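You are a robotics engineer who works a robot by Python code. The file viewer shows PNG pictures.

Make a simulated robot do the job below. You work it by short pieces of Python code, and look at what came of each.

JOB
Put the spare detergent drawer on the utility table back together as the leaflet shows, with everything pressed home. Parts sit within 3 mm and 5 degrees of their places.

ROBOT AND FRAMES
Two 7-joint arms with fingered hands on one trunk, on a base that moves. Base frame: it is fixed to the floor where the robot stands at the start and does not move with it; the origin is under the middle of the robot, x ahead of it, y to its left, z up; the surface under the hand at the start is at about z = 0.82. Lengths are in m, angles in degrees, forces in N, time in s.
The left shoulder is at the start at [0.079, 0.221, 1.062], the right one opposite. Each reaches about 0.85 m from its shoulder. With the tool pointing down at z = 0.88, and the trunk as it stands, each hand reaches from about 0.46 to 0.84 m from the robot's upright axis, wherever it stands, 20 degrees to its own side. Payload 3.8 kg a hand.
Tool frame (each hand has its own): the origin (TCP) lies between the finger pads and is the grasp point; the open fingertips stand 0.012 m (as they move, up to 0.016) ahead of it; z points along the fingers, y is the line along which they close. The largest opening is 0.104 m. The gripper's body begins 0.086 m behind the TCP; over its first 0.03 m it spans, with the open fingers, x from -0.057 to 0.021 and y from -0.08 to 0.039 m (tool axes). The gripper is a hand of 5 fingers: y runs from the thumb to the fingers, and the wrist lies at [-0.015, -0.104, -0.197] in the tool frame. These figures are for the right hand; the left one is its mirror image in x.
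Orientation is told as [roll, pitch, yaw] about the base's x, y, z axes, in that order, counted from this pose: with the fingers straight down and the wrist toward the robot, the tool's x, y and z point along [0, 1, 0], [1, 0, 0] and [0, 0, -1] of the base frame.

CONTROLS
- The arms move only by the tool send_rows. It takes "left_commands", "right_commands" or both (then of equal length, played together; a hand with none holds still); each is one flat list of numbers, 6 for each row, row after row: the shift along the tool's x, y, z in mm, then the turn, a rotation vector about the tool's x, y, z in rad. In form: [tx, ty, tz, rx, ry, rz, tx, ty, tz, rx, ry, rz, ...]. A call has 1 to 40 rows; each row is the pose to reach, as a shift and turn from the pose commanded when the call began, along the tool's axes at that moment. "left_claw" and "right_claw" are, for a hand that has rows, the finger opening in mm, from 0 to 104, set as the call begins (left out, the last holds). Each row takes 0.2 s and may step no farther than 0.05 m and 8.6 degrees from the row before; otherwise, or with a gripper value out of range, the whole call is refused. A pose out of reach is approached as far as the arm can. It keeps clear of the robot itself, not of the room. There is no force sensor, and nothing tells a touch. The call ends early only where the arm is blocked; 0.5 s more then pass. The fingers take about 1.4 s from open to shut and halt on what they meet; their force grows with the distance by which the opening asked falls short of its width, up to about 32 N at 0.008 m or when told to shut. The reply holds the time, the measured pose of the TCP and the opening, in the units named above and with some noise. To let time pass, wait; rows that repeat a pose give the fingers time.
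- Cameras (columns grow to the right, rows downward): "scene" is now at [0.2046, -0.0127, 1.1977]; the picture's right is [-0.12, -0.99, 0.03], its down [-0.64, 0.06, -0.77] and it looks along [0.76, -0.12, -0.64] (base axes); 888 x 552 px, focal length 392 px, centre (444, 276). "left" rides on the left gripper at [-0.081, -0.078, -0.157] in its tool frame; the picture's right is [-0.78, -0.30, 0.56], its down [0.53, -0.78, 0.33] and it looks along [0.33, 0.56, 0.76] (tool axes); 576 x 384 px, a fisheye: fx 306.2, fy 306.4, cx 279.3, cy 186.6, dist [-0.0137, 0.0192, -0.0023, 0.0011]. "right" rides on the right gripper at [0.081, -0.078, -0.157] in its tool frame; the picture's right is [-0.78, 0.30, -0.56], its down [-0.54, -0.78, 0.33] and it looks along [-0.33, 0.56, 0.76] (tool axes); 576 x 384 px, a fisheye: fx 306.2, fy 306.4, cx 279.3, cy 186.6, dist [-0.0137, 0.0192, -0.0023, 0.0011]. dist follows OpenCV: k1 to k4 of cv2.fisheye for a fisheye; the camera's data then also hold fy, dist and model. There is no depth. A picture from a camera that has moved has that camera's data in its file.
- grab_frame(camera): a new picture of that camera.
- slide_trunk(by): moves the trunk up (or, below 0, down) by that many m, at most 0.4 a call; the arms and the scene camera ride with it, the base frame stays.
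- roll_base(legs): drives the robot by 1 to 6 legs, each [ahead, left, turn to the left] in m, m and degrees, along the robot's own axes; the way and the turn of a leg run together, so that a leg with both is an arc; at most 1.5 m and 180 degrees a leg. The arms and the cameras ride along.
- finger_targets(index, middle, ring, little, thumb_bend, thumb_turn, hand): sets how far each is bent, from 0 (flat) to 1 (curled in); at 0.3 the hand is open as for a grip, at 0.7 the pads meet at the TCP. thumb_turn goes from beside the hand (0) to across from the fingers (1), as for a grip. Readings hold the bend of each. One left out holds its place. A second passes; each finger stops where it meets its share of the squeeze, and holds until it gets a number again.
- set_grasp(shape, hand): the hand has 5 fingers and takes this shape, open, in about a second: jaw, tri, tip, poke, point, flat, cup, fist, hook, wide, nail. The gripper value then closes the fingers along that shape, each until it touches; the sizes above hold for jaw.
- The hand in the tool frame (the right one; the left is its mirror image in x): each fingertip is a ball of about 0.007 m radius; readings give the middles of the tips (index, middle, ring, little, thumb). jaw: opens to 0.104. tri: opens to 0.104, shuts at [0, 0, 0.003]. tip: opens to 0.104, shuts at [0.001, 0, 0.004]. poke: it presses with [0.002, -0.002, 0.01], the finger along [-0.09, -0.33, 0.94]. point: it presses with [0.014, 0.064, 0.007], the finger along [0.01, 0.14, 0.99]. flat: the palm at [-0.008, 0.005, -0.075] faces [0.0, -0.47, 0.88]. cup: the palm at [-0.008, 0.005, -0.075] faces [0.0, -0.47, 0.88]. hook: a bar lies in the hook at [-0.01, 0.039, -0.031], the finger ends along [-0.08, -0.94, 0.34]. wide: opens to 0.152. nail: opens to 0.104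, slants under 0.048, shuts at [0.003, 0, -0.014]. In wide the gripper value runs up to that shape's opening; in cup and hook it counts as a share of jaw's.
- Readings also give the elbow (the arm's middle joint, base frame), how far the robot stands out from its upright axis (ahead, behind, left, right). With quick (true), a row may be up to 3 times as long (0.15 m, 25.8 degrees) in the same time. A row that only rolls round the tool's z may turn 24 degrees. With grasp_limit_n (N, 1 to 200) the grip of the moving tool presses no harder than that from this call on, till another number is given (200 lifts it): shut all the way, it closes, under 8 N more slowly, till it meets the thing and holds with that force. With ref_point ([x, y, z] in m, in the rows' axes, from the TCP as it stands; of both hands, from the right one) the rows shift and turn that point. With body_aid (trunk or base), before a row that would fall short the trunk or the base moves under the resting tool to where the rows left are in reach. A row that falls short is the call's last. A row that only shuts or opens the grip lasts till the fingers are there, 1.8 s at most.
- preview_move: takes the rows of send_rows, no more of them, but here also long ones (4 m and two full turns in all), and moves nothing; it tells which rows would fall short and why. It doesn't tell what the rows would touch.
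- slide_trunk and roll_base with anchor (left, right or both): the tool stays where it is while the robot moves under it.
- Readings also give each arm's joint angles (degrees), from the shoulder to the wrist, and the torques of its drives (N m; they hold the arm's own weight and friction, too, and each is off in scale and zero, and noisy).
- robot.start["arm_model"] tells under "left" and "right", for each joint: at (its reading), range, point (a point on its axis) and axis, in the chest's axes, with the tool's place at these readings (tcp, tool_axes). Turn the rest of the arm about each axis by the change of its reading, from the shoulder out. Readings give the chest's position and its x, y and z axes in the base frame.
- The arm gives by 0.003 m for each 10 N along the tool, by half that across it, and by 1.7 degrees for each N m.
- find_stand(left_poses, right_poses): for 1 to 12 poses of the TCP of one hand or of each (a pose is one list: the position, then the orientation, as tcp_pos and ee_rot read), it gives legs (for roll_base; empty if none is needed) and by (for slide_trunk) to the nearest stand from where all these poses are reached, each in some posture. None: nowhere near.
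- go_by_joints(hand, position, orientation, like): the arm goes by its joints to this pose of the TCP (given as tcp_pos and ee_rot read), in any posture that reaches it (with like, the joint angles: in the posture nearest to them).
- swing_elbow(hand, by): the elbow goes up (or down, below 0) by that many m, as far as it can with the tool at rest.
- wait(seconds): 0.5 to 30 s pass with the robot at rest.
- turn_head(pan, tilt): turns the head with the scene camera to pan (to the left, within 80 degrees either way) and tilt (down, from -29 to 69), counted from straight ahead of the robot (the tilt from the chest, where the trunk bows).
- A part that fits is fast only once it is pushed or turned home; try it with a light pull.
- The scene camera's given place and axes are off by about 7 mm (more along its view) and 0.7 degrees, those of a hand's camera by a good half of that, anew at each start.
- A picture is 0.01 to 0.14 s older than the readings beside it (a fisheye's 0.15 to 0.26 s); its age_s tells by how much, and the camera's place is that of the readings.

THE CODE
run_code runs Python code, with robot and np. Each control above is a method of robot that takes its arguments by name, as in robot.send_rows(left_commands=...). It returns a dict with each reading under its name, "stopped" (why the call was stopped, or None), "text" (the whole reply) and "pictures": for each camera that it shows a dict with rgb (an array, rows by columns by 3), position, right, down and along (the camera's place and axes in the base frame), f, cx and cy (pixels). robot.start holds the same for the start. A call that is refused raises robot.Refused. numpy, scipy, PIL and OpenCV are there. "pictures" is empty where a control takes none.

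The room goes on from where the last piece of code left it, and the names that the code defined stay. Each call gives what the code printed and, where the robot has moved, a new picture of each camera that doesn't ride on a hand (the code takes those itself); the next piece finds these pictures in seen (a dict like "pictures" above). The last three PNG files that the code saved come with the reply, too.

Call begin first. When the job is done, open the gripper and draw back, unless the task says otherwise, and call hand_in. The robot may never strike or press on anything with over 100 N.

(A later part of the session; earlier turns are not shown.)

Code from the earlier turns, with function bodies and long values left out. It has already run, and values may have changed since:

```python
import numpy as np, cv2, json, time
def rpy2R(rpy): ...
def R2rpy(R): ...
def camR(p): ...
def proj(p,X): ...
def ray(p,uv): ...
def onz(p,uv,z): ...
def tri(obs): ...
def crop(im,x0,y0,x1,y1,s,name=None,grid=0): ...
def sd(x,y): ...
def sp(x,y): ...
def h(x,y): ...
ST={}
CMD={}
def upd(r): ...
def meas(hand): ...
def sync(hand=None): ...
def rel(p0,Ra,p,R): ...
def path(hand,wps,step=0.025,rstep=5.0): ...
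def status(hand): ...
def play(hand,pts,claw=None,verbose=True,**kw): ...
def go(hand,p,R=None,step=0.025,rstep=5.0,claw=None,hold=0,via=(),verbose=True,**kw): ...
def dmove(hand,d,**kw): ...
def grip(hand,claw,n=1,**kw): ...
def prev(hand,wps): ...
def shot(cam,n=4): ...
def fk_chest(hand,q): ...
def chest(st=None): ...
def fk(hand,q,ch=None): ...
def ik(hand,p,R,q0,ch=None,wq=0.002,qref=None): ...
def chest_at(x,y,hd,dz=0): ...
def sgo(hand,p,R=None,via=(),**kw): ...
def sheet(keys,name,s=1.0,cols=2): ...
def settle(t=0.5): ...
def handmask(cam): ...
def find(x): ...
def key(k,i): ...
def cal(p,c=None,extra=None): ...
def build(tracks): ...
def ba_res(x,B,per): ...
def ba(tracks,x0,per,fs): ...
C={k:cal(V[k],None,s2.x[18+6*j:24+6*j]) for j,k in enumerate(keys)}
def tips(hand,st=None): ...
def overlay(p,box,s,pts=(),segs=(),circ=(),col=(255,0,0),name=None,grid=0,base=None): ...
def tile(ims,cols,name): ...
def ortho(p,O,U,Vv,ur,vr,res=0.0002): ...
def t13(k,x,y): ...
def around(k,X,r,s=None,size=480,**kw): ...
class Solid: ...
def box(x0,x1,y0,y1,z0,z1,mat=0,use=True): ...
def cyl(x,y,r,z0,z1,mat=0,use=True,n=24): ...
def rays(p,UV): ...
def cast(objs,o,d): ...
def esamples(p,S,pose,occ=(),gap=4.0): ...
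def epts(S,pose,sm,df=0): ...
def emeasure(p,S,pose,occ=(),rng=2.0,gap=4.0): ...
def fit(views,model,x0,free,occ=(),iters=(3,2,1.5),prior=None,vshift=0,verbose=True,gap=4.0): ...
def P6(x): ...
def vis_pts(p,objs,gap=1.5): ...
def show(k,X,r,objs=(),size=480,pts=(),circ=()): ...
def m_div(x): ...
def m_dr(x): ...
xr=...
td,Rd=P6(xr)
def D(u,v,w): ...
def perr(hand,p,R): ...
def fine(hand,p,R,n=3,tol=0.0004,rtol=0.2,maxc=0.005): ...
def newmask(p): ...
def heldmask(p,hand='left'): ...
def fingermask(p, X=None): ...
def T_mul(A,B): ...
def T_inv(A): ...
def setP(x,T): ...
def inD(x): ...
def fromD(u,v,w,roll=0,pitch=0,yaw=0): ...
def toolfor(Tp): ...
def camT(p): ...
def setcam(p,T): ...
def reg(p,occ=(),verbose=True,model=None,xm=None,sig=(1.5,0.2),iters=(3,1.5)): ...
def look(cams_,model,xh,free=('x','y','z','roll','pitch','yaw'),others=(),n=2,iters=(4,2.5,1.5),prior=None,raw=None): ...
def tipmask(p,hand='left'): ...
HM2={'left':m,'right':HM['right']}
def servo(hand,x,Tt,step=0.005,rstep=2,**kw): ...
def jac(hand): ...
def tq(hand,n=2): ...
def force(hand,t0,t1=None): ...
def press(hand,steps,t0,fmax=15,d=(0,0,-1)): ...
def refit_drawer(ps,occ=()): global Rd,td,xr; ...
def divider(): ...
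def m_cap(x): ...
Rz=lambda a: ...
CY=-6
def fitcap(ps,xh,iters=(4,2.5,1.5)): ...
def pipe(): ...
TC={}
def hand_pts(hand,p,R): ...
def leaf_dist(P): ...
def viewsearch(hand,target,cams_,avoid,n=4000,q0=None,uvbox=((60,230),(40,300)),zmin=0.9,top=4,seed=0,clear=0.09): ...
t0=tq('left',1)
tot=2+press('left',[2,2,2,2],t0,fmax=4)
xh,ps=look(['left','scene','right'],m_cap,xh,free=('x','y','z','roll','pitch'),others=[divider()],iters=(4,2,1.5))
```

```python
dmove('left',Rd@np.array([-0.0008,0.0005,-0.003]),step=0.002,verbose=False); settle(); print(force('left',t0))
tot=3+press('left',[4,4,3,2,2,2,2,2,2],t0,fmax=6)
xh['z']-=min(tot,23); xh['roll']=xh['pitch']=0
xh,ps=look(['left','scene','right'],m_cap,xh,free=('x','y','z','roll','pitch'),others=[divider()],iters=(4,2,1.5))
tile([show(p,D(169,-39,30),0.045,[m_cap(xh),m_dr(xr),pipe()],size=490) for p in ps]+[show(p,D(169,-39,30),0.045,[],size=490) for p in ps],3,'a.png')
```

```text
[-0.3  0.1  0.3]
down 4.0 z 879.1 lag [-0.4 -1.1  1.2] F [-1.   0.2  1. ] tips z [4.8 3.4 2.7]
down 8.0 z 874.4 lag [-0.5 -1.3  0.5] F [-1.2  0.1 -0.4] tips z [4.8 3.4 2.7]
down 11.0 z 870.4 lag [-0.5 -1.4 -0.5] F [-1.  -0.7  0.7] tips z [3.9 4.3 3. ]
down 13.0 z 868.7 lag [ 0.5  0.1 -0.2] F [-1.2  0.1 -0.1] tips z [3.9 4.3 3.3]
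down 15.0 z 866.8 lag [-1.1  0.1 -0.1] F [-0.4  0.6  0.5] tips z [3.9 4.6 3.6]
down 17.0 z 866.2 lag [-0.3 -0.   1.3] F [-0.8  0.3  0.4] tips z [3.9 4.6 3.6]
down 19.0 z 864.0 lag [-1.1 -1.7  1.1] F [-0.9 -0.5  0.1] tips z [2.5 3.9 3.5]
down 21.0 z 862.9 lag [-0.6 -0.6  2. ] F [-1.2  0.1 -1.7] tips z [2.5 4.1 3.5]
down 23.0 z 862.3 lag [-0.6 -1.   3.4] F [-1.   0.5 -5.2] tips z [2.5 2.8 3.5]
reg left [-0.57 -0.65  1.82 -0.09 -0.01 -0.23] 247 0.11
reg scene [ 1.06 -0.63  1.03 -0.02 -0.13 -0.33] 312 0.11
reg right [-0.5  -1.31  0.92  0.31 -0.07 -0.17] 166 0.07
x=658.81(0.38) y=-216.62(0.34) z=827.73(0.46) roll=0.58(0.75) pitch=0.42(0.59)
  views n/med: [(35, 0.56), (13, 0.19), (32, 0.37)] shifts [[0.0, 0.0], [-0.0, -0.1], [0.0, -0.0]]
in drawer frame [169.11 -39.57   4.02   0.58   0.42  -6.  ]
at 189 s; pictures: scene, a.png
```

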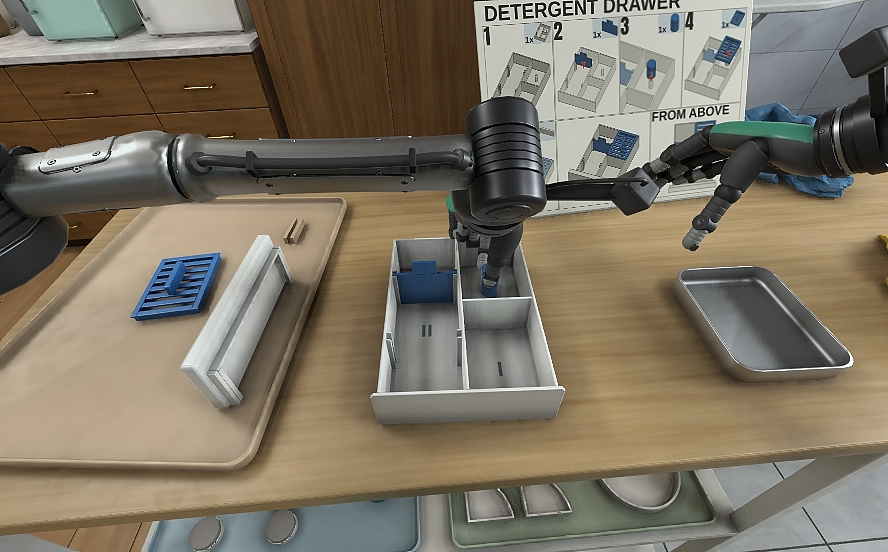

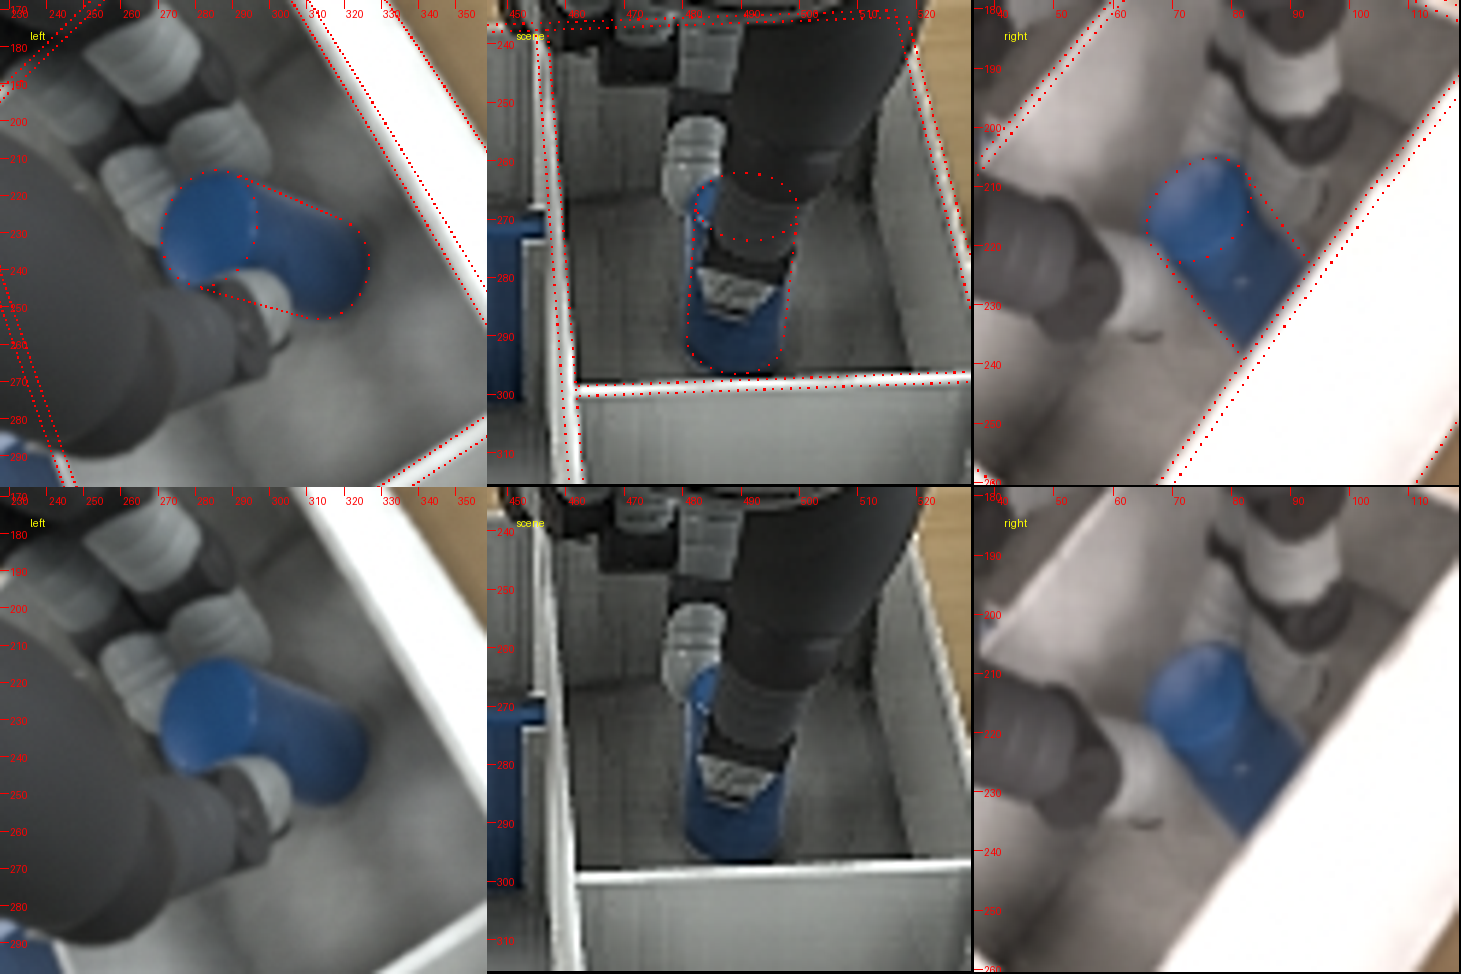

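```python
grip('left',0,n=2,grasp_limit_n=30); settle(); print(ST['left_opening'],ST['left_fingertips'],ST['chest position'])
press('left',[2,2,2,2,2],t0,fmax=19)
xh,ps=look(['left','scene','right'],m_cap,xh,free=('x','y','z','roll','pitch'),others=[divider()],iters=(3,2,1.5))
tile([show(p,D(169,-39,30),0.045,[m_cap(xh),m_dr(xr),pipe()],size=490) for p in ps]+[show(p,D(169,-39,30),0.045,[],size=490) for p in ps],3,'a.png')
```

```text
left pos [ 0.6577 -0.2153  0.8621] rpy [  3.6  -0.6 -15.9] open 0.0136 | err(mm) [-1.2 -1.3  3.2] rot [-0.28 -0.12 -0.08] | q [107.0, 28.2, -94.3, 104.8, 54.2, -84.3, 82.1]
0.0124 [[-0.009, 0.0185, 0.0041], [0.009, 0.0033, -0.0001], [0.0252, -0.0051, -0.0653], [0.0376, -0.0054, -0.071], [-0.005, -0.0108, 0.0016]] [0.1571, -0.0629, 1.0736]
down 2.0 z 861.9 lag [-1.7 -0.8  5. ] F [-0.6 -0.8 -6. ] tips z [4.  0.1 1. ]
down 4.0 z 858.2 lag [-0.5  0.5  3.3] F [-2.5 -0.7 -3.9] tips z [-0.8  3.6 -1.1]
down 6.0 z 856.5 lag [1.2 0.5 3.6] F [-2.8 -0.4 -4.5] tips z [ 0.9  2.9 -1.7]
down 8.0 z 852.2 lag [-1.4  0.3  1.3] F [-1.6 -0.1 -0.2] tips z [ 1.5 -2.5 -4.5]
down 10.0 z 850.4 lag [-1.2 -2.2  1.5] F [-1.8  0.1 -0.8] tips z [ 1.2 -1.9 -4.1]
reg left [ 0.79  0.37  0.52 -0.    0.05  0.05] 29 0.56
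reg scene [-0.71 -1.01  0.91  0.07 -0.16  0.25] 137 0.61
reg right [-0.02  0.65  0.95 -0.06  0.02  0.07] 49 0.42
x=657.29(1.04) y=-216.63(1.00) z=827.85(1.63) roll=0.61(1.51) pitch=2.83(1.70)
  views n/med: [(6, 0.48), (1, 1.56), (10, 0.29)] shifts [[-0.0, -0.0], [-0.0, -0.0], [-0.0, 0.0]]
in drawer frame [167.62 -39.84   4.14   0.61   2.83  -6.  ]
at 196 s; pictures: scene, a.png
```

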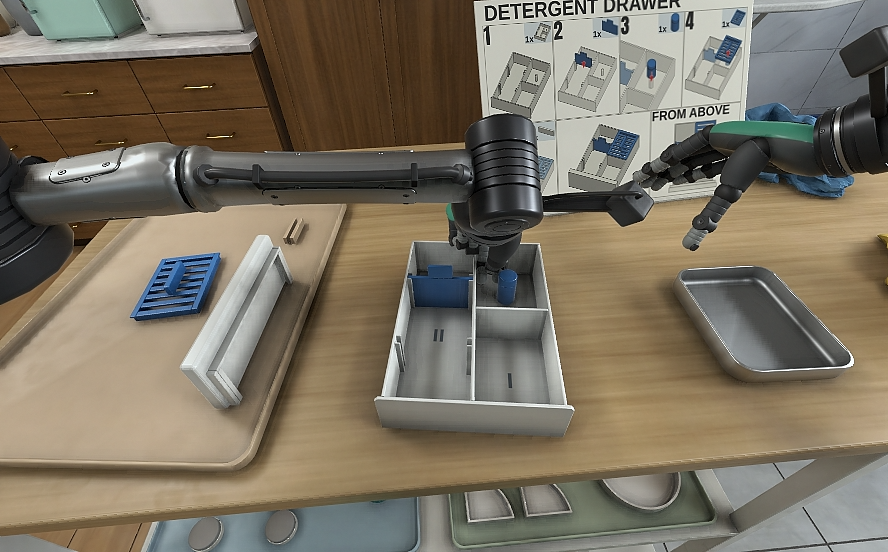

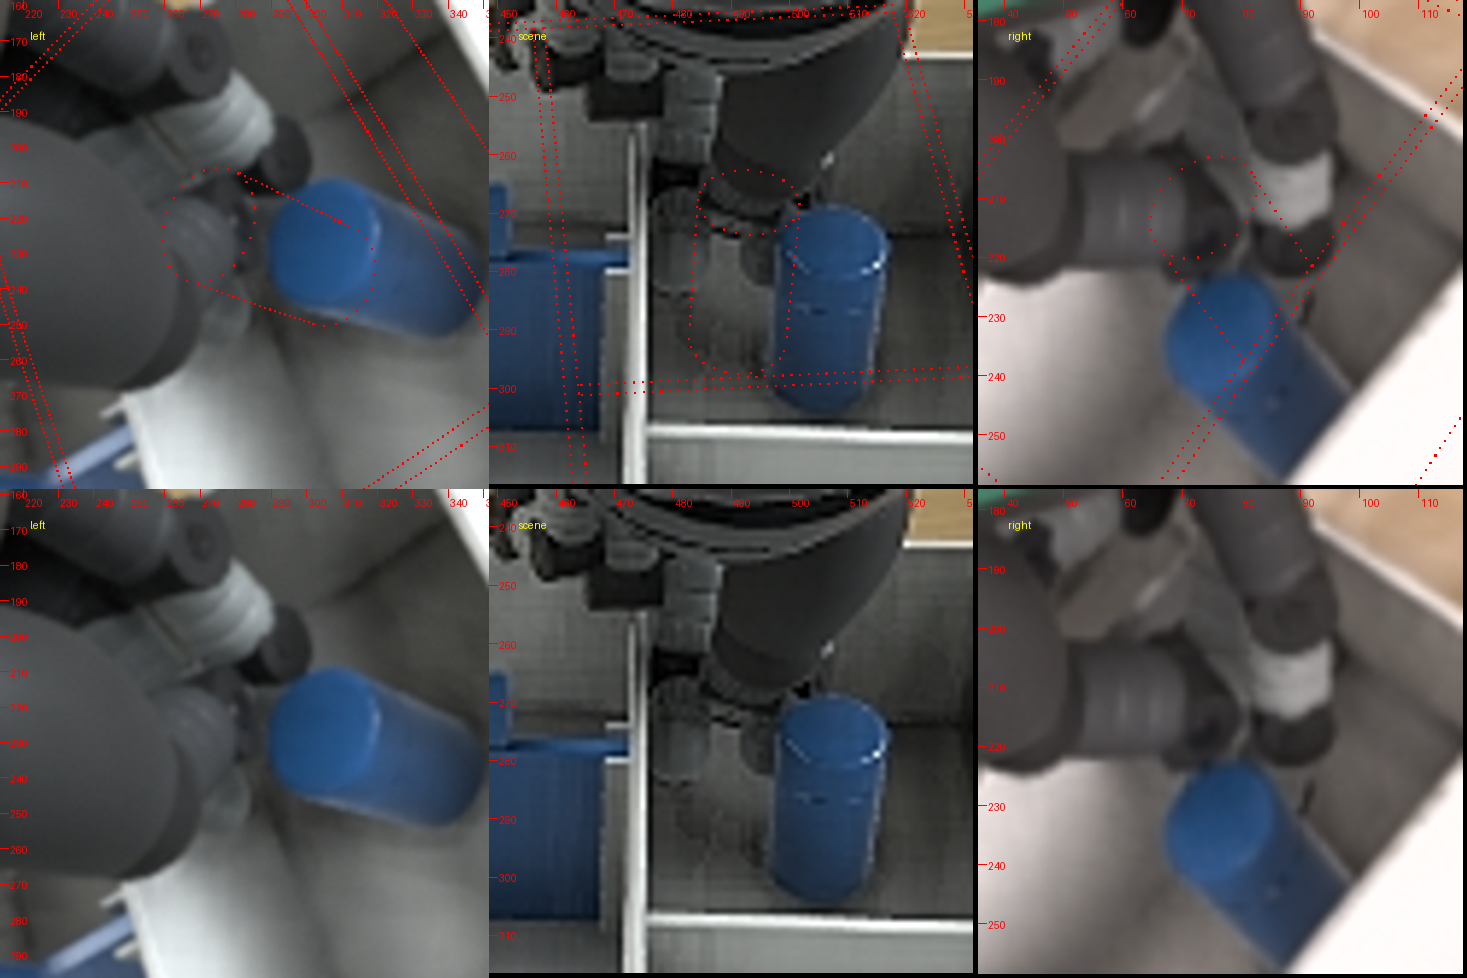

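```python
print(ST['left_opening'],ST['left_fingertips'])
dmove('left',[0.001,0.003,0.004],step=0.002,verbose=False)
dmove('left',[0,0,0.03],step=0.004,verbose=False); dmove('left',[0,0.02,0.05],step=0.01); settle()
a=cal(shot('left',2)); b=cal(shot('scene',2)); c=cal(shot('right',2)); a['mask']=HM2['left']
xr_start=dict(xr,x=499.79,y=-149.74,yaw=-8.97)
FL=onz(b,(375.5,399),0.877); FR=onz(b,(574.5,408),0.877); print(FL,FR)
xr['x'],xr['y']=(FL+FR)[:2]/2*1000; xr['yaw']=np.degrees(np.arctan2(FR[0]-FL[0],FL[1]-FR[1])); print(xr['x'],xr['y'],xr['yaw'])
td,Rd=P6(xr)
tile([show(p,D(110,0,40),0.14,[m_dr(xr)],size=490) for p in (a,b,c)],3,'a.png')
```

```text
0.0002 [[-0.0095, 0.0001, 0.0012], [0.01, -0.006, -0.0019], [0.025, -0.0045, -0.0655], [0.0376, -0.0054, -0.071], [-0.0016, 0.0111, -0.0041]]
left pos [ 0.6601 -0.1933  0.9349] rpy [  3.9  -0.4 -15.8] open 0.0002 | err(mm) [ 0.2 -2.3  2. ] rot [ 0.07 -0.01  0.03] | q [113.0, 32.3, -88.5, 106.9, 61.7, -89.3, 76.6]
[ 0.5087 -0.0682  0.877 ] [ 0.4641 -0.2306  0.877 ]
486.3776490223782 -149.39098132320575 -15.373026946491908
at 201 s; pictures: scene, a.png
```

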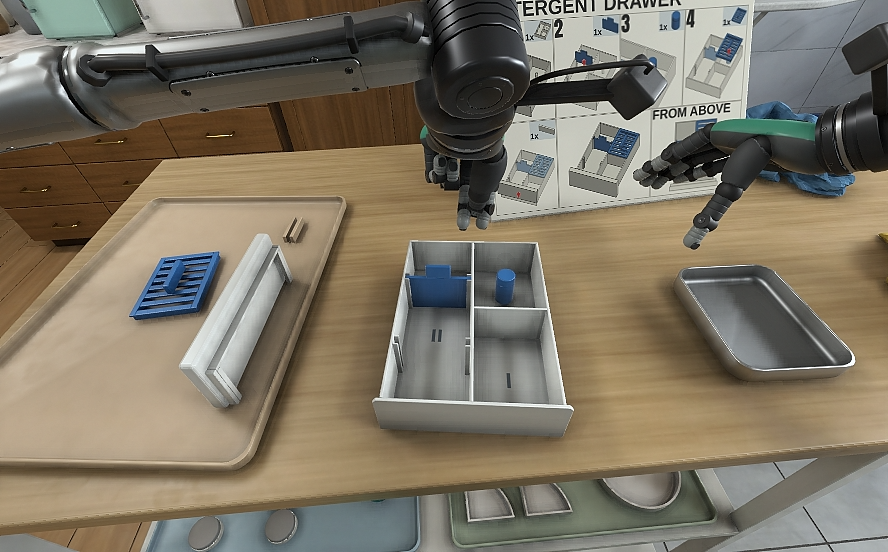

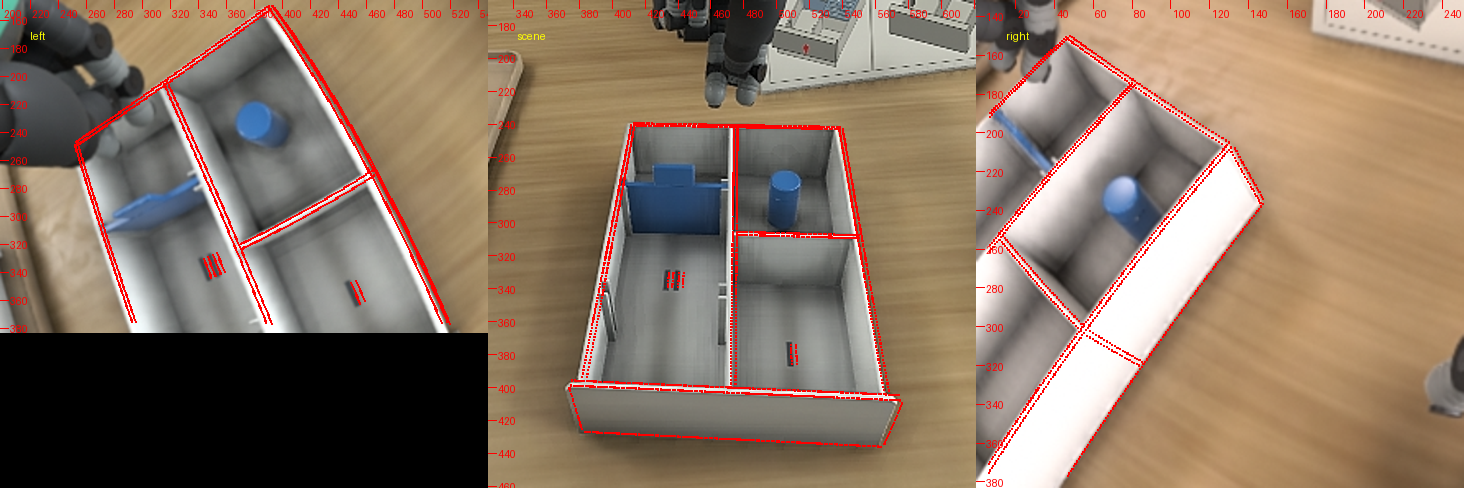

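```python
def cap(z=3): return m_cap(setP(xh,fromD(xr['pu'],xr['pv'],z)))
refit_drawer([a,b,c],occ=[divider(),cap()])
xh=setP(xh,fromD(xr['pu'],xr['pv'],3)); xh['h']=39.7; xh['r']=10.4
maskscene=None
xh,ps=look(['left','scene','right'],m_cap,xh,free=('x','y','z','roll','pitch'),others=[divider()],iters=(3,2,1.5),raw=[a,b,c])
tile([show(p,D(169,-39,30),0.045,[m_cap(xh),m_dr(xr),pipe()],size=490) for p in ps],3,'a.png')
dmove('left',[0,0.0,0.03],step=0.01,claw=30)
upd(robot.set_grasp(shape='poke',hand='left')); print(ST['left_fingertips'],ST['left_bend'],ST['left_opening'])
```

```text
x=486.11(0.12) y=-147.15(0.16) yaw=-15.00(0.02)
  views n/med: [(273, 0.17), (287, 0.11), (171, 0.15)] shifts [[-1.1, -0.9], [0.3, 0.0], [1.2, 1.4]]
reg left [ 1.11  0.54 -0.74  0.01 -0.06  0.04] 317 0.14
reg scene [-0.78 -0.1   0.34 -0.03  0.05 -0.11] 336 0.08
reg right [ 3.19  2.19  1.49  0.43 -0.65  0.27] 187 0.17
x=640.01(0.34) y=-228.18(0.37) z=827.57(0.34) roll=1.24(0.61) pitch=0.25(0.51)
  views n/med: [(36, 0.42), (51, 0.23), (40, 0.51)] shifts [[-0.1, -0.0], [-0.0, -0.1], [0.0, 0.1]]
in drawer frame [169.62 -38.45   3.86   1.24   0.25  -0.  ]
left pos [ 0.6581 -0.1939  0.9642] rpy [  3.9  -0.4 -15.8] open 0.0135 | err(mm) [-1.8 -2.9  1.3] rot [ 0.07 -0.01  0.03] | q [115.8, 31.5, -86.9, 105.5, 64.8, -91.1, 75.1]
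[[-0.0017, 0.0053, 0.005], [0.0093, -0.0032, -0.0429], [0.0245, -0.0074, -0.0506], [0.0394, -0.009, -0.0576], [-0.0101, 0.0018, -0.0388]] [0.67, 0.9, 0.93, 0.93, 1.0, 0.95] 0.0001
at 204 s; pictures: scene, a.png
```

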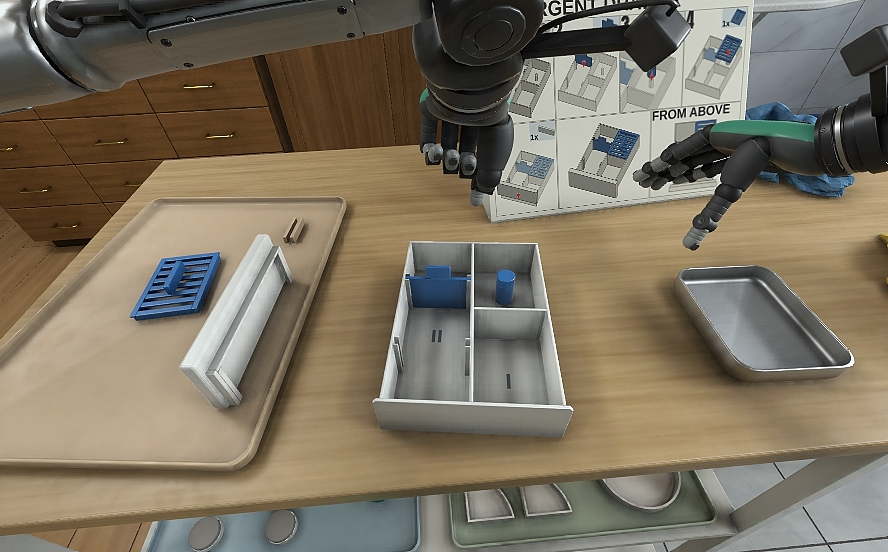

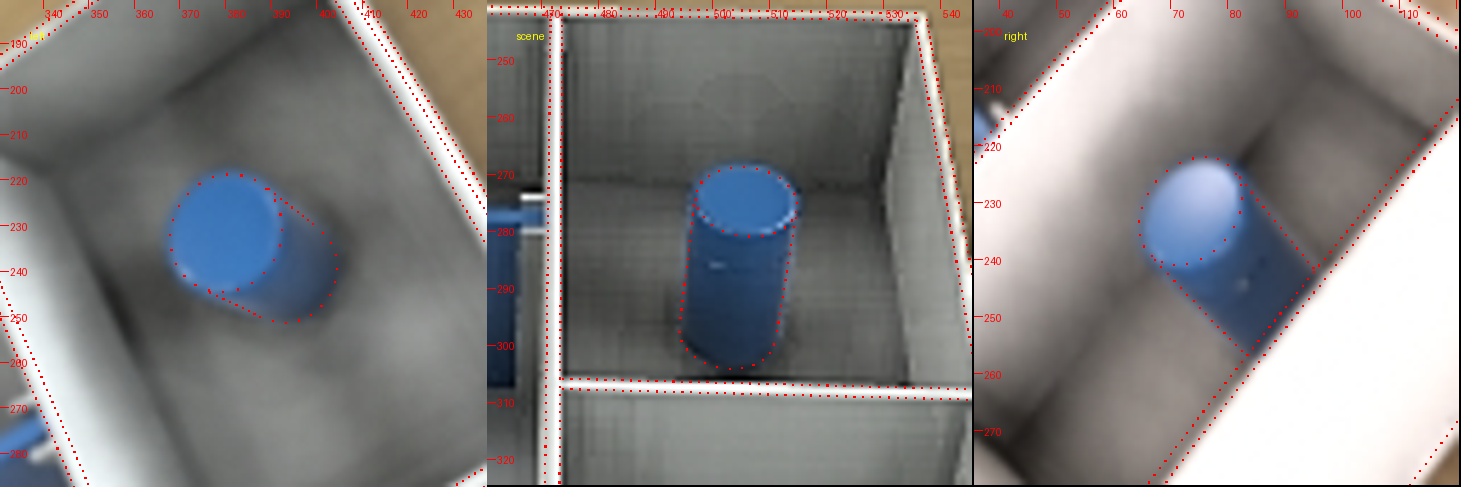

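```python
Rp=Rz(-45)@rpy2R([0,-8,0])
tipL=np.array([-0.0017,0.004,0.005])
top=D(xr['pu'],xr['pv'],43.6)
pp=top+[0,0,0.007+0.006]-Rp@tipL
sgo('left',pp,Rp,via=[(pp+[0,0,0.05],Rp)],step=0.012); settle()
a=cal(shot('left',1)); b=cal(shot('scene',1)); c=cal(shot('right',1))
print((tips('left')[0]-top)*1000)
tile([show(p,top,0.045,[cap(3.9)],size=490,circ=[(tips('left')[0],0.007)],pts=[top]) for p in (a,b,c)],3,'a.png')
```

```text
left pos [ 0.6367 -0.2245  0.8853] rpy [ -0.4  -7.9 -44.9] open 0.0001 | err(mm) [-1.1 -0.4  0.6] rot [-0.21  0.35  0.04] | q [104.2, 40.6, -90.0, 115.6, 53.1, -62.7, 59.2]
[-4.5011  0.5736 15.9732]
at 207 s; pictures: scene, a.png
```

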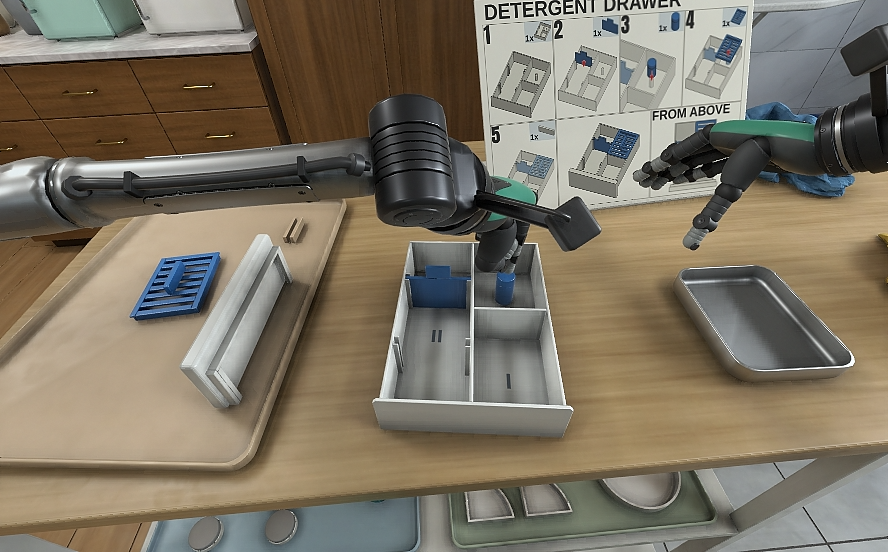

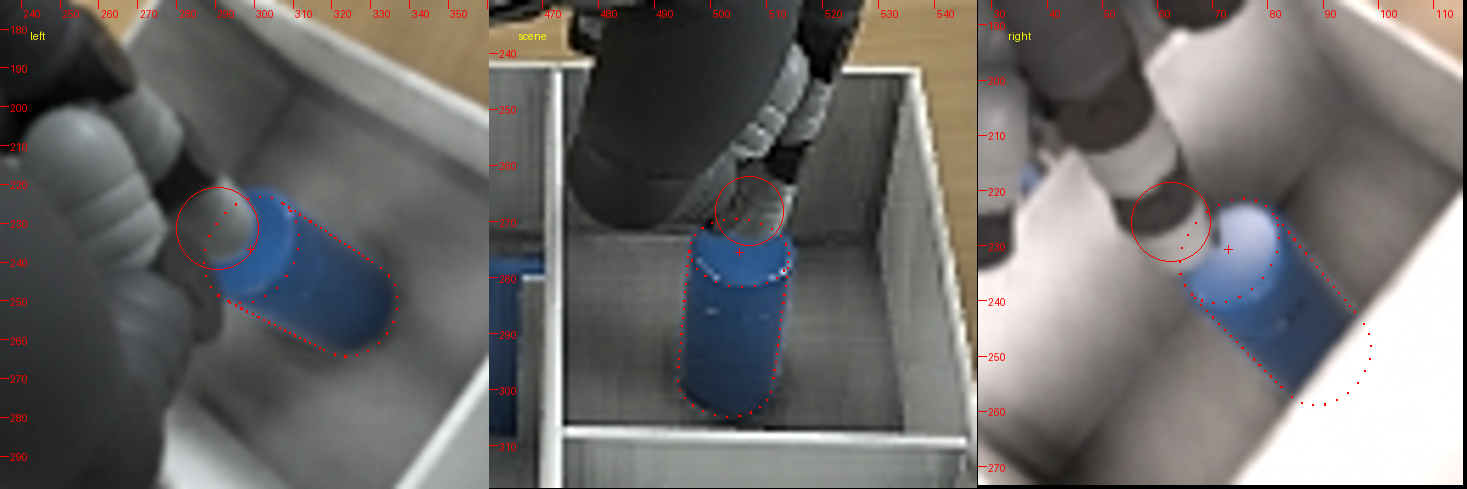

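```python
dmove('left',[0.004,-0.0005,-0.003],step=0.003,verbose=False); t0=tq('left',2)
print((tips('left')[0]-top)*1000)
for s_ in [3,2,2,2,2,2,2,2,2,2]:
    dmove('left',[0,0,-s_/1000],step=0.002,verbose=False); settle()
    f=force('left',t0); d=(tips('left')[0]-top)*1000
    print('tip-top',np.round(d,1),'lag',np.round((meas('left')[0]-CMD['left'][0])*1000,1),'F',f,ST['left_fingertips'][0])
    if np.linalg.norm(f)>18 or np.hypot(d[0],d[1])>5.5 or ST['stopped']: break
a=cal(shot('left',1)); b=cal(shot('scene',1)); c=cal(shot('right',1))
tile([show(p,top,0.045,[cap(3.9)],size=490,circ=[(tips('left')[0],0.007)],pts=[top]) for p in (a,b,c)],3,'a.png')
```

```text
[-0.2011 -0.9264 13.2732]
tip-top [ 0.5  0.6 10.2] lag [0.1 0.  1.2] F [-0.2  0.1  0.3] [-0.0035, 0.001, 0.0026]
tip-top [ 1.3 -0.7  8.6] lag [ 0.9 -1.3  1.6] F [-0.2  0.2  0.3] [-0.0035, 0.001, 0.0026]
tip-top [0.6 0.3 6.3] lag [-0.7 -1.4  1.8] F [-0.5  1.1 -2.2] [-0.0021, 0.0008, 0.003]
tip-top [-0.   1.8  3.6] lag [-0.1 -1.1  1.5] F [-1.4  1.4 -5.1] [-0.0021, -0.001, 0.0032]
tip-top [-0.4  1.3  5.8] lag [-1.4 -1.1  5.2] F [-0.9  2.2 -9. ] [-0.0018, 0.0001, 0.0028]
tip-top [-0.6  1.4  5.4] lag [-1.6 -1.   6.8] F [ -1.1  -0.1 -10.3] [-0.0018, 0.0001, 0.0028]
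tip-top [-0.6  1.5  5.6] lag [-1.6 -0.9  9. ] F [  0.1   1.3 -12.7] [-0.0018, 0.0001, 0.0028]
tip-top [-0.4  1.4  5.7] lag [-1.4 -1.  11.1] F [  1.8   0.2 -16.7] [-0.0018, 0.0001, 0.0028]
tip-top [0.  0.9 5.7] lag [-1.  -1.4 13. ] F [  0.9   0.9 -19.8] [-0.0018, 0.0001, 0.0028]
at 219 s; pictures: scene, a.png
```

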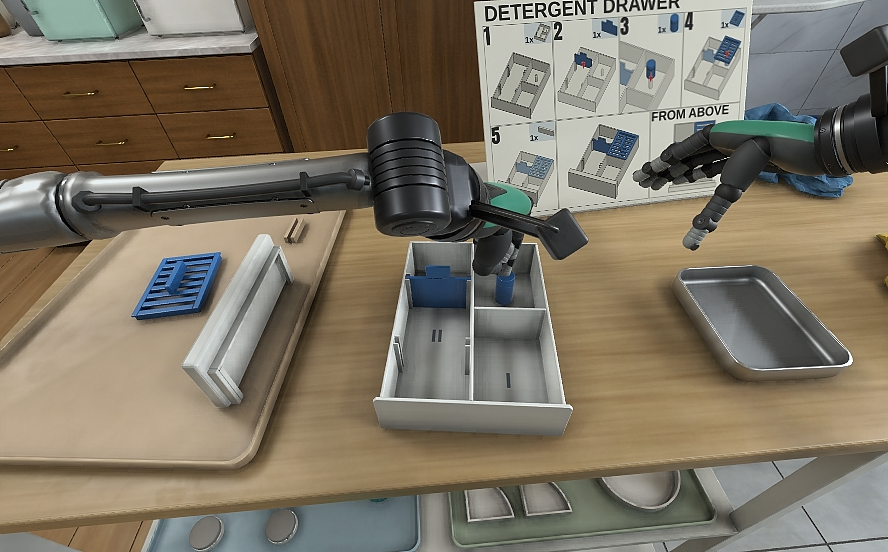

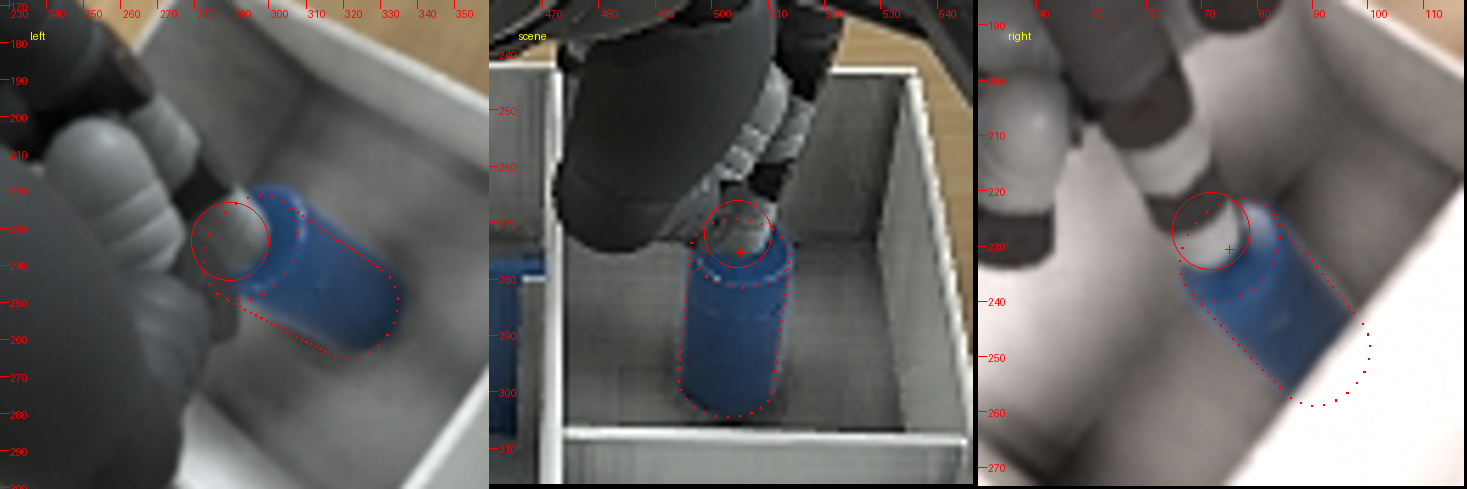

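```python
dmove('left',[0,0,0.018],step=0.003,verbose=False); dmove('left',[0,0,0.07],step=0.012); settle()
a=cal(shot('left',2)); b=cal(shot('scene',2)); c=cal(shot('right',2)); a['mask']=HM2['left']
refit_drawer([a,b,c],occ=[divider(),cap()])
xh=setP(xh,fromD(xr['pu'],xr['pv'],3.8))
xcap,ps=look(['left','scene','right'],m_cap,xh,free=('x','y','z','roll','pitch'),others=[divider()],iters=(3,2,1.5),raw=[a,b,c])
def cap(): return m_cap(setP(xcap,fromD(xr['pu'],xr['pv'],3.8)))
cs=[]
for obs in [[('l1',(314,108)),('l2',(266.5,176)),('l3',(296,251)),('l5',(378,252.5)),('s_c',(401,229)),('r6',(102,48.5))],
            [('l1',(363.5,144.5)),('l2',(342,172)),('l3',(379,205.5)),('l5',(485.5,213)),('r6',(26,90))],
            [('l1',(325,188)),('l2',(335,239)),('l3',(409,272)),('l5',(510.5,298)),('s_c',(328.5,272))],
            [('l1',(280.5,146)),('l2',(257,234.5)),('l5',(393.5,332.5)),('s_c',(356.5,227.5)),('r6',(70,13.5))],
            [('l2',(274,201)),('l3',(323,269)),('l5',(414.5,281))],[('l2',(309,201)),('l3',(363.5,248)),('l5',(467.5,264))]]:
    X,res=tri([(C[k],np.array(uv)) for k,uv in obs]); cs.append(X); print(X,np.abs(res).max())
cs=np.array(cs); print(cs[:4].mean(0),np.linalg.norm(cs[0]-cs[1]),np.linalg.norm(cs[1]-cs[2]),np.degrees(np.arctan2(*(cs[0]-cs[1])[[1,0]])))
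```

```text
left pos [ 0.6407 -0.2246  0.9512] rpy [ -0.   -7.9 -45.1] open 0.0001 | err(mm) [-1.1  0.   0.5] rot [ 0.07  0.07 -0.1 ] | q [110.9, 40.0, -85.5, 113.3, 63.2, -67.1, 54.3]
x=486.33(0.12) y=-147.53(0.18) yaw=-15.01(0.03)
  views n/med: [(224, 0.19), (287, 0.1), (185, 0.19)] shifts [[0.2, 1.4], [-0.0, 0.1], [0.8, 0.1]]
reg left [-0.71 -0.99 -0.54  0.1   0.07  0.01] 264 0.08
reg scene [-0.56 -0.17  0.36 -0.02  0.08 -0.07] 336 0.08
reg right [-0.72  0.76  1.64  0.05 -0.2   0.14] 203 0.06
x=640.33(0.34) y=-228.44(0.34) z=828.17(0.32) roll=1.29(0.56) pitch=-0.18(0.50)
  views n/med: [(43, 0.42), (51, 0.22), (40, 0.44)] shifts [[-0.0, 0.0], [0.0, -0.0], [0.0, 0.0]]
in drawer frame [169.7  -38.26   4.46   1.29  -0.18  -0.  ]
[0.8088 0.1356 0.8377] 0.8
[0.7014 0.1421 0.8397] 1.7
[0.7059 0.2176 0.8362] 1.2
[0.8133 0.2126 0.8368] 1.2
[0.7812 0.1751 0.8514] 0.9
[0.7338 0.1773 0.8502] 0.9
[0.7573 0.177  0.8376] 0.10768315483953093 0.07572061850973229 -3.433158530246959
at 223 s; pictures: scene
```

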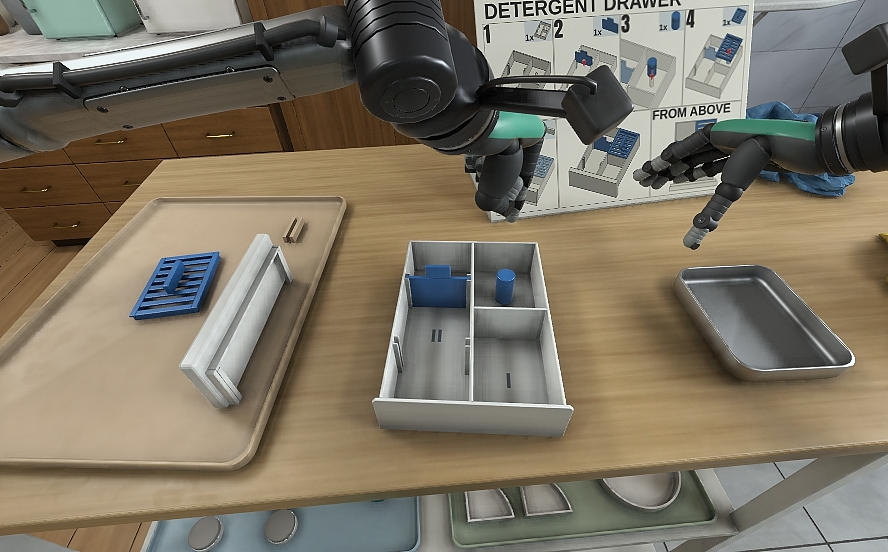

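```python
Rg=Rz(-3.4); Og=np.array([0.7573,0.177,0.8375])
ims=[ortho(C[k],Og,Rg[:,1],Rg[:,0],(0.048,-0.048),(0.064,-0.064),0.0002) for k in ['l5','l4','l3','r6','s_c','l2']]
tile(ims,3,'o1.png')
```

```text
at 223 s; pictures: o1.png
```

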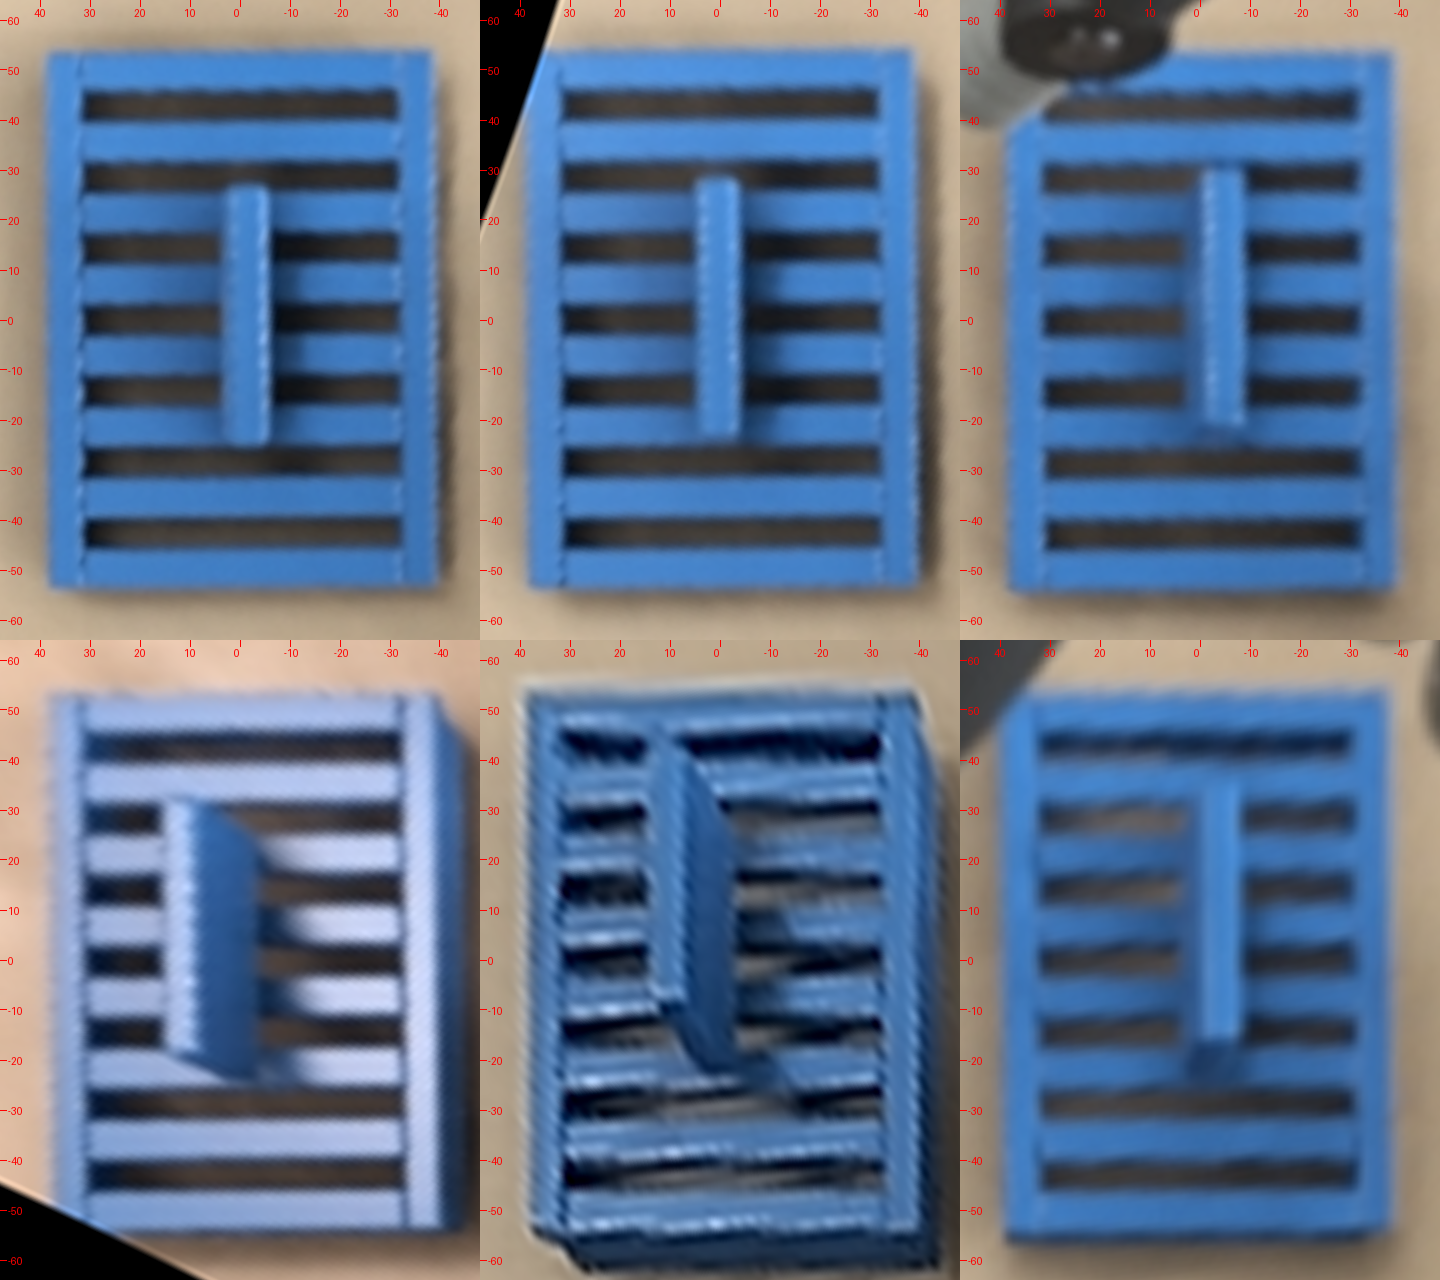

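```python
# grille frame: origin in the middle of the plate's top face, x along the fin
def m_gr(x):
    L,W,t=x['L']/2,x['W']/2,x['t']; S=[box(-L,L,x['wi'],W,-t,0,1),box(-L,L,-W,-x['wi'],-t,0,1)]
    e=[-L]
    for i in range(-3,4): e+=[i*x['pi']-x['sl']/2,i*x['pi']+x['sl']/2]
    e.append(L)
    for i in range(8): S.append(box(e[2*i],e[2*i+1],-x['wi'],x['wi'],-t,0,1))
    S.append(box(-x['hl']/2,x['hl']/2,-x['hw']/2,x['hw']/2,0,x['hh'],1))
    a,b=L-x['ins'],W-x['ins']
    S+=[box(-a,a,b-2,b,-x['sh'],-t,1),box(-a,a,-b,-b+2,-x['sh'],-t,1),box(a-2,a,-b,b,-x['sh'],-t,1),box(-a,-a+2,-b,b,-x['sh'],-t,1)]
    return S,P6(x)
xg=dict(x=757.3,y=177,z=837.5,yaw=-3.4,roll=0,pitch=0,L=107.5,W=77.5,t=2,wi=31.7,pi=14.2,sl=6.5,hl=50,hw=8,hh=14,ins=1.8,sh=11)
vs=['l5','l4','l3','r6','s_c','l2','l1','s_d','r0']
xg=fit([C[k] for k in vs],m_gr,xg,['x','y','z','yaw','L','W','t','wi','pi','sl','hl','hw','hh','ins','sh'],vshift=0.7,gap=6,iters=(2,1.5,1.5))
tile([show(k,[0.757,0.177,0.835],0.07,[m_gr(xg)],size=740) for k in ['r6','s_c','l1','s_d']],2,'gr.png')
```

```text
x=757.59(0.35) y=176.59(0.28) z=837.12(0.48) yaw=-2.97(0.05) L=107.53(0.21) W=77.72(0.15) t=1.67(0.11) wi=31.91(0.08) pi=14.29(0.02) sl=6.47(0.04) hl=49.07(0.32) hw=7.88(0.14) hh=14.78(0.24) ins=1.70(0.11) sh=10.58(0.18)
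  views n/med: [(350, 0.1), (292, 0.09), (278, 0.08), (228, 0.12), (181, 0.12), (239, 0.09), (220, 0.1), (219, 0.13), (0, None)] shifts [[0.0, 0.1], [-0.1, 0.3], [0.1, -0.1], [-0.1, 0.1], [-0.2, 0.0], [-0.1, 0.7], [-0.1, -0.4], [-0.1, 0.2], [0.0, 0.0]]
at 223 s; pictures: gr.png
```

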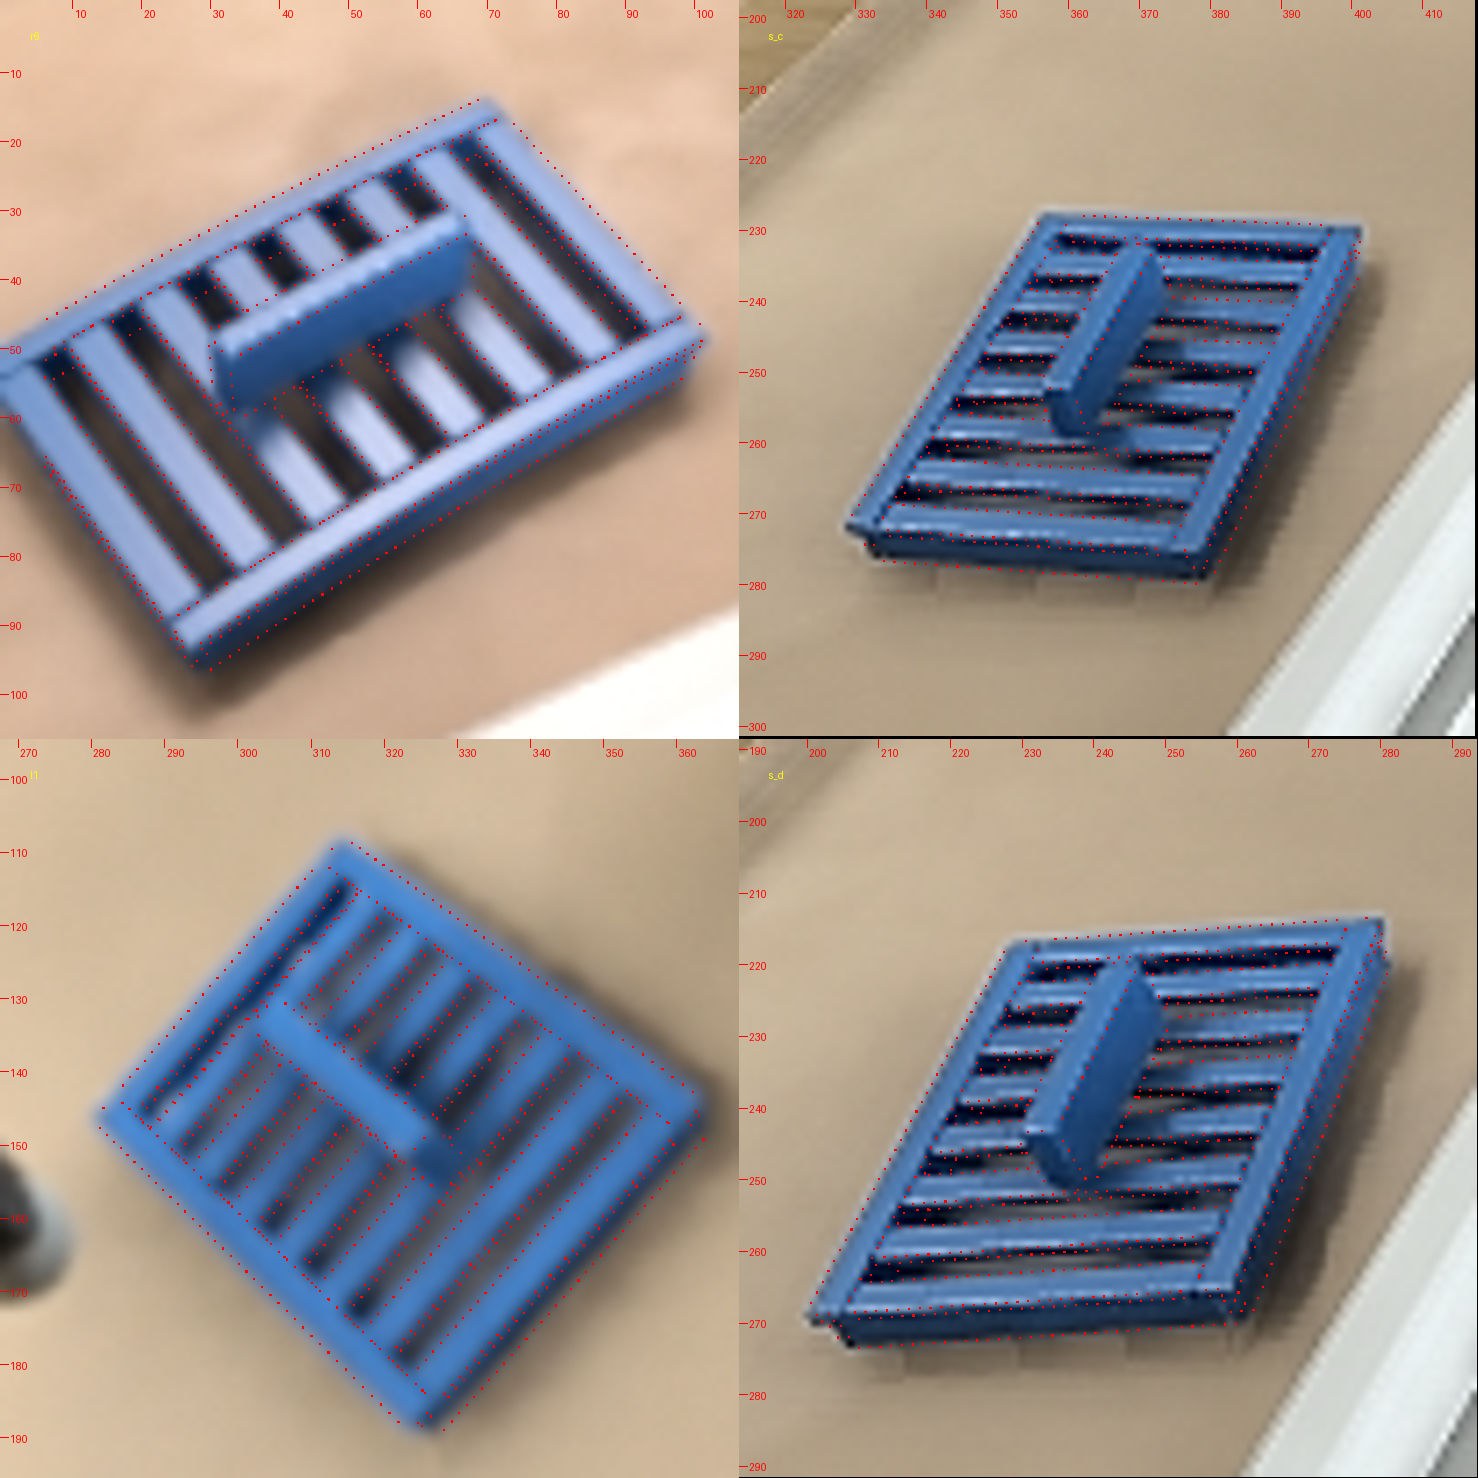

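```python
dmove('left',[0,0.02,0.03],verbose=False)
upd(robot.set_grasp(shape='tri',hand='left'))
pk=np.array([xg['x'],xg['y'],xg['z']+12.2])/1000; Rk=rpy2R([0,0,xg['yaw']-90])
r=sgo('left',pk+[0,0,0.03],Rk,via=[([0.74,0.16,0.98],Rk)],claw=30)
upd(robot.turn_head(pan=32,tilt=30)); settle()
a=cal(shot('left',2)); b=cal(shot('scene',2)); a['mask']=tipmask(a)|HM2['left']; b['mask']=tipmask(b)
x1=fit([a],m_gr,xg,['x','y','z','yaw'],gap=5); x2=fit([b],m_gr,xg,['x','y'],gap=5)
print('grille in tool',(TC['left'][0]+TC['left'][1]@T_mul(T_inv(camT(a)),P6(x1))[0])*1000)
tile([show(p,pk,0.07,[m_gr(xg)],size=700,circ=[(x,0.007) for x in tips('left')]) for p in (a,b)],2,'a.png')
```

```text
left pos [0.758  0.1787 0.8811] rpy [ -0.1   0.1 -93. ] open 0.0280 | err(mm) [0.4 2.1 1.8] rot [ 0.11  0.09 -0.03] | q [99.1, 75.4, -80.4, 74.0, 123.1, -84.4, -75.2]
x=758.09(0.07) y=176.86(0.10) z=837.55(0.25) yaw=-2.99(0.07)
  views n/med: [(334, 0.12)]  
x=757.13(0.13) y=176.49(0.18)
  views n/med: [(213, 0.15)]  
grille in tool [-0.6809  1.1434 43.4898]
at 232 s; pictures: scene, a.png
```

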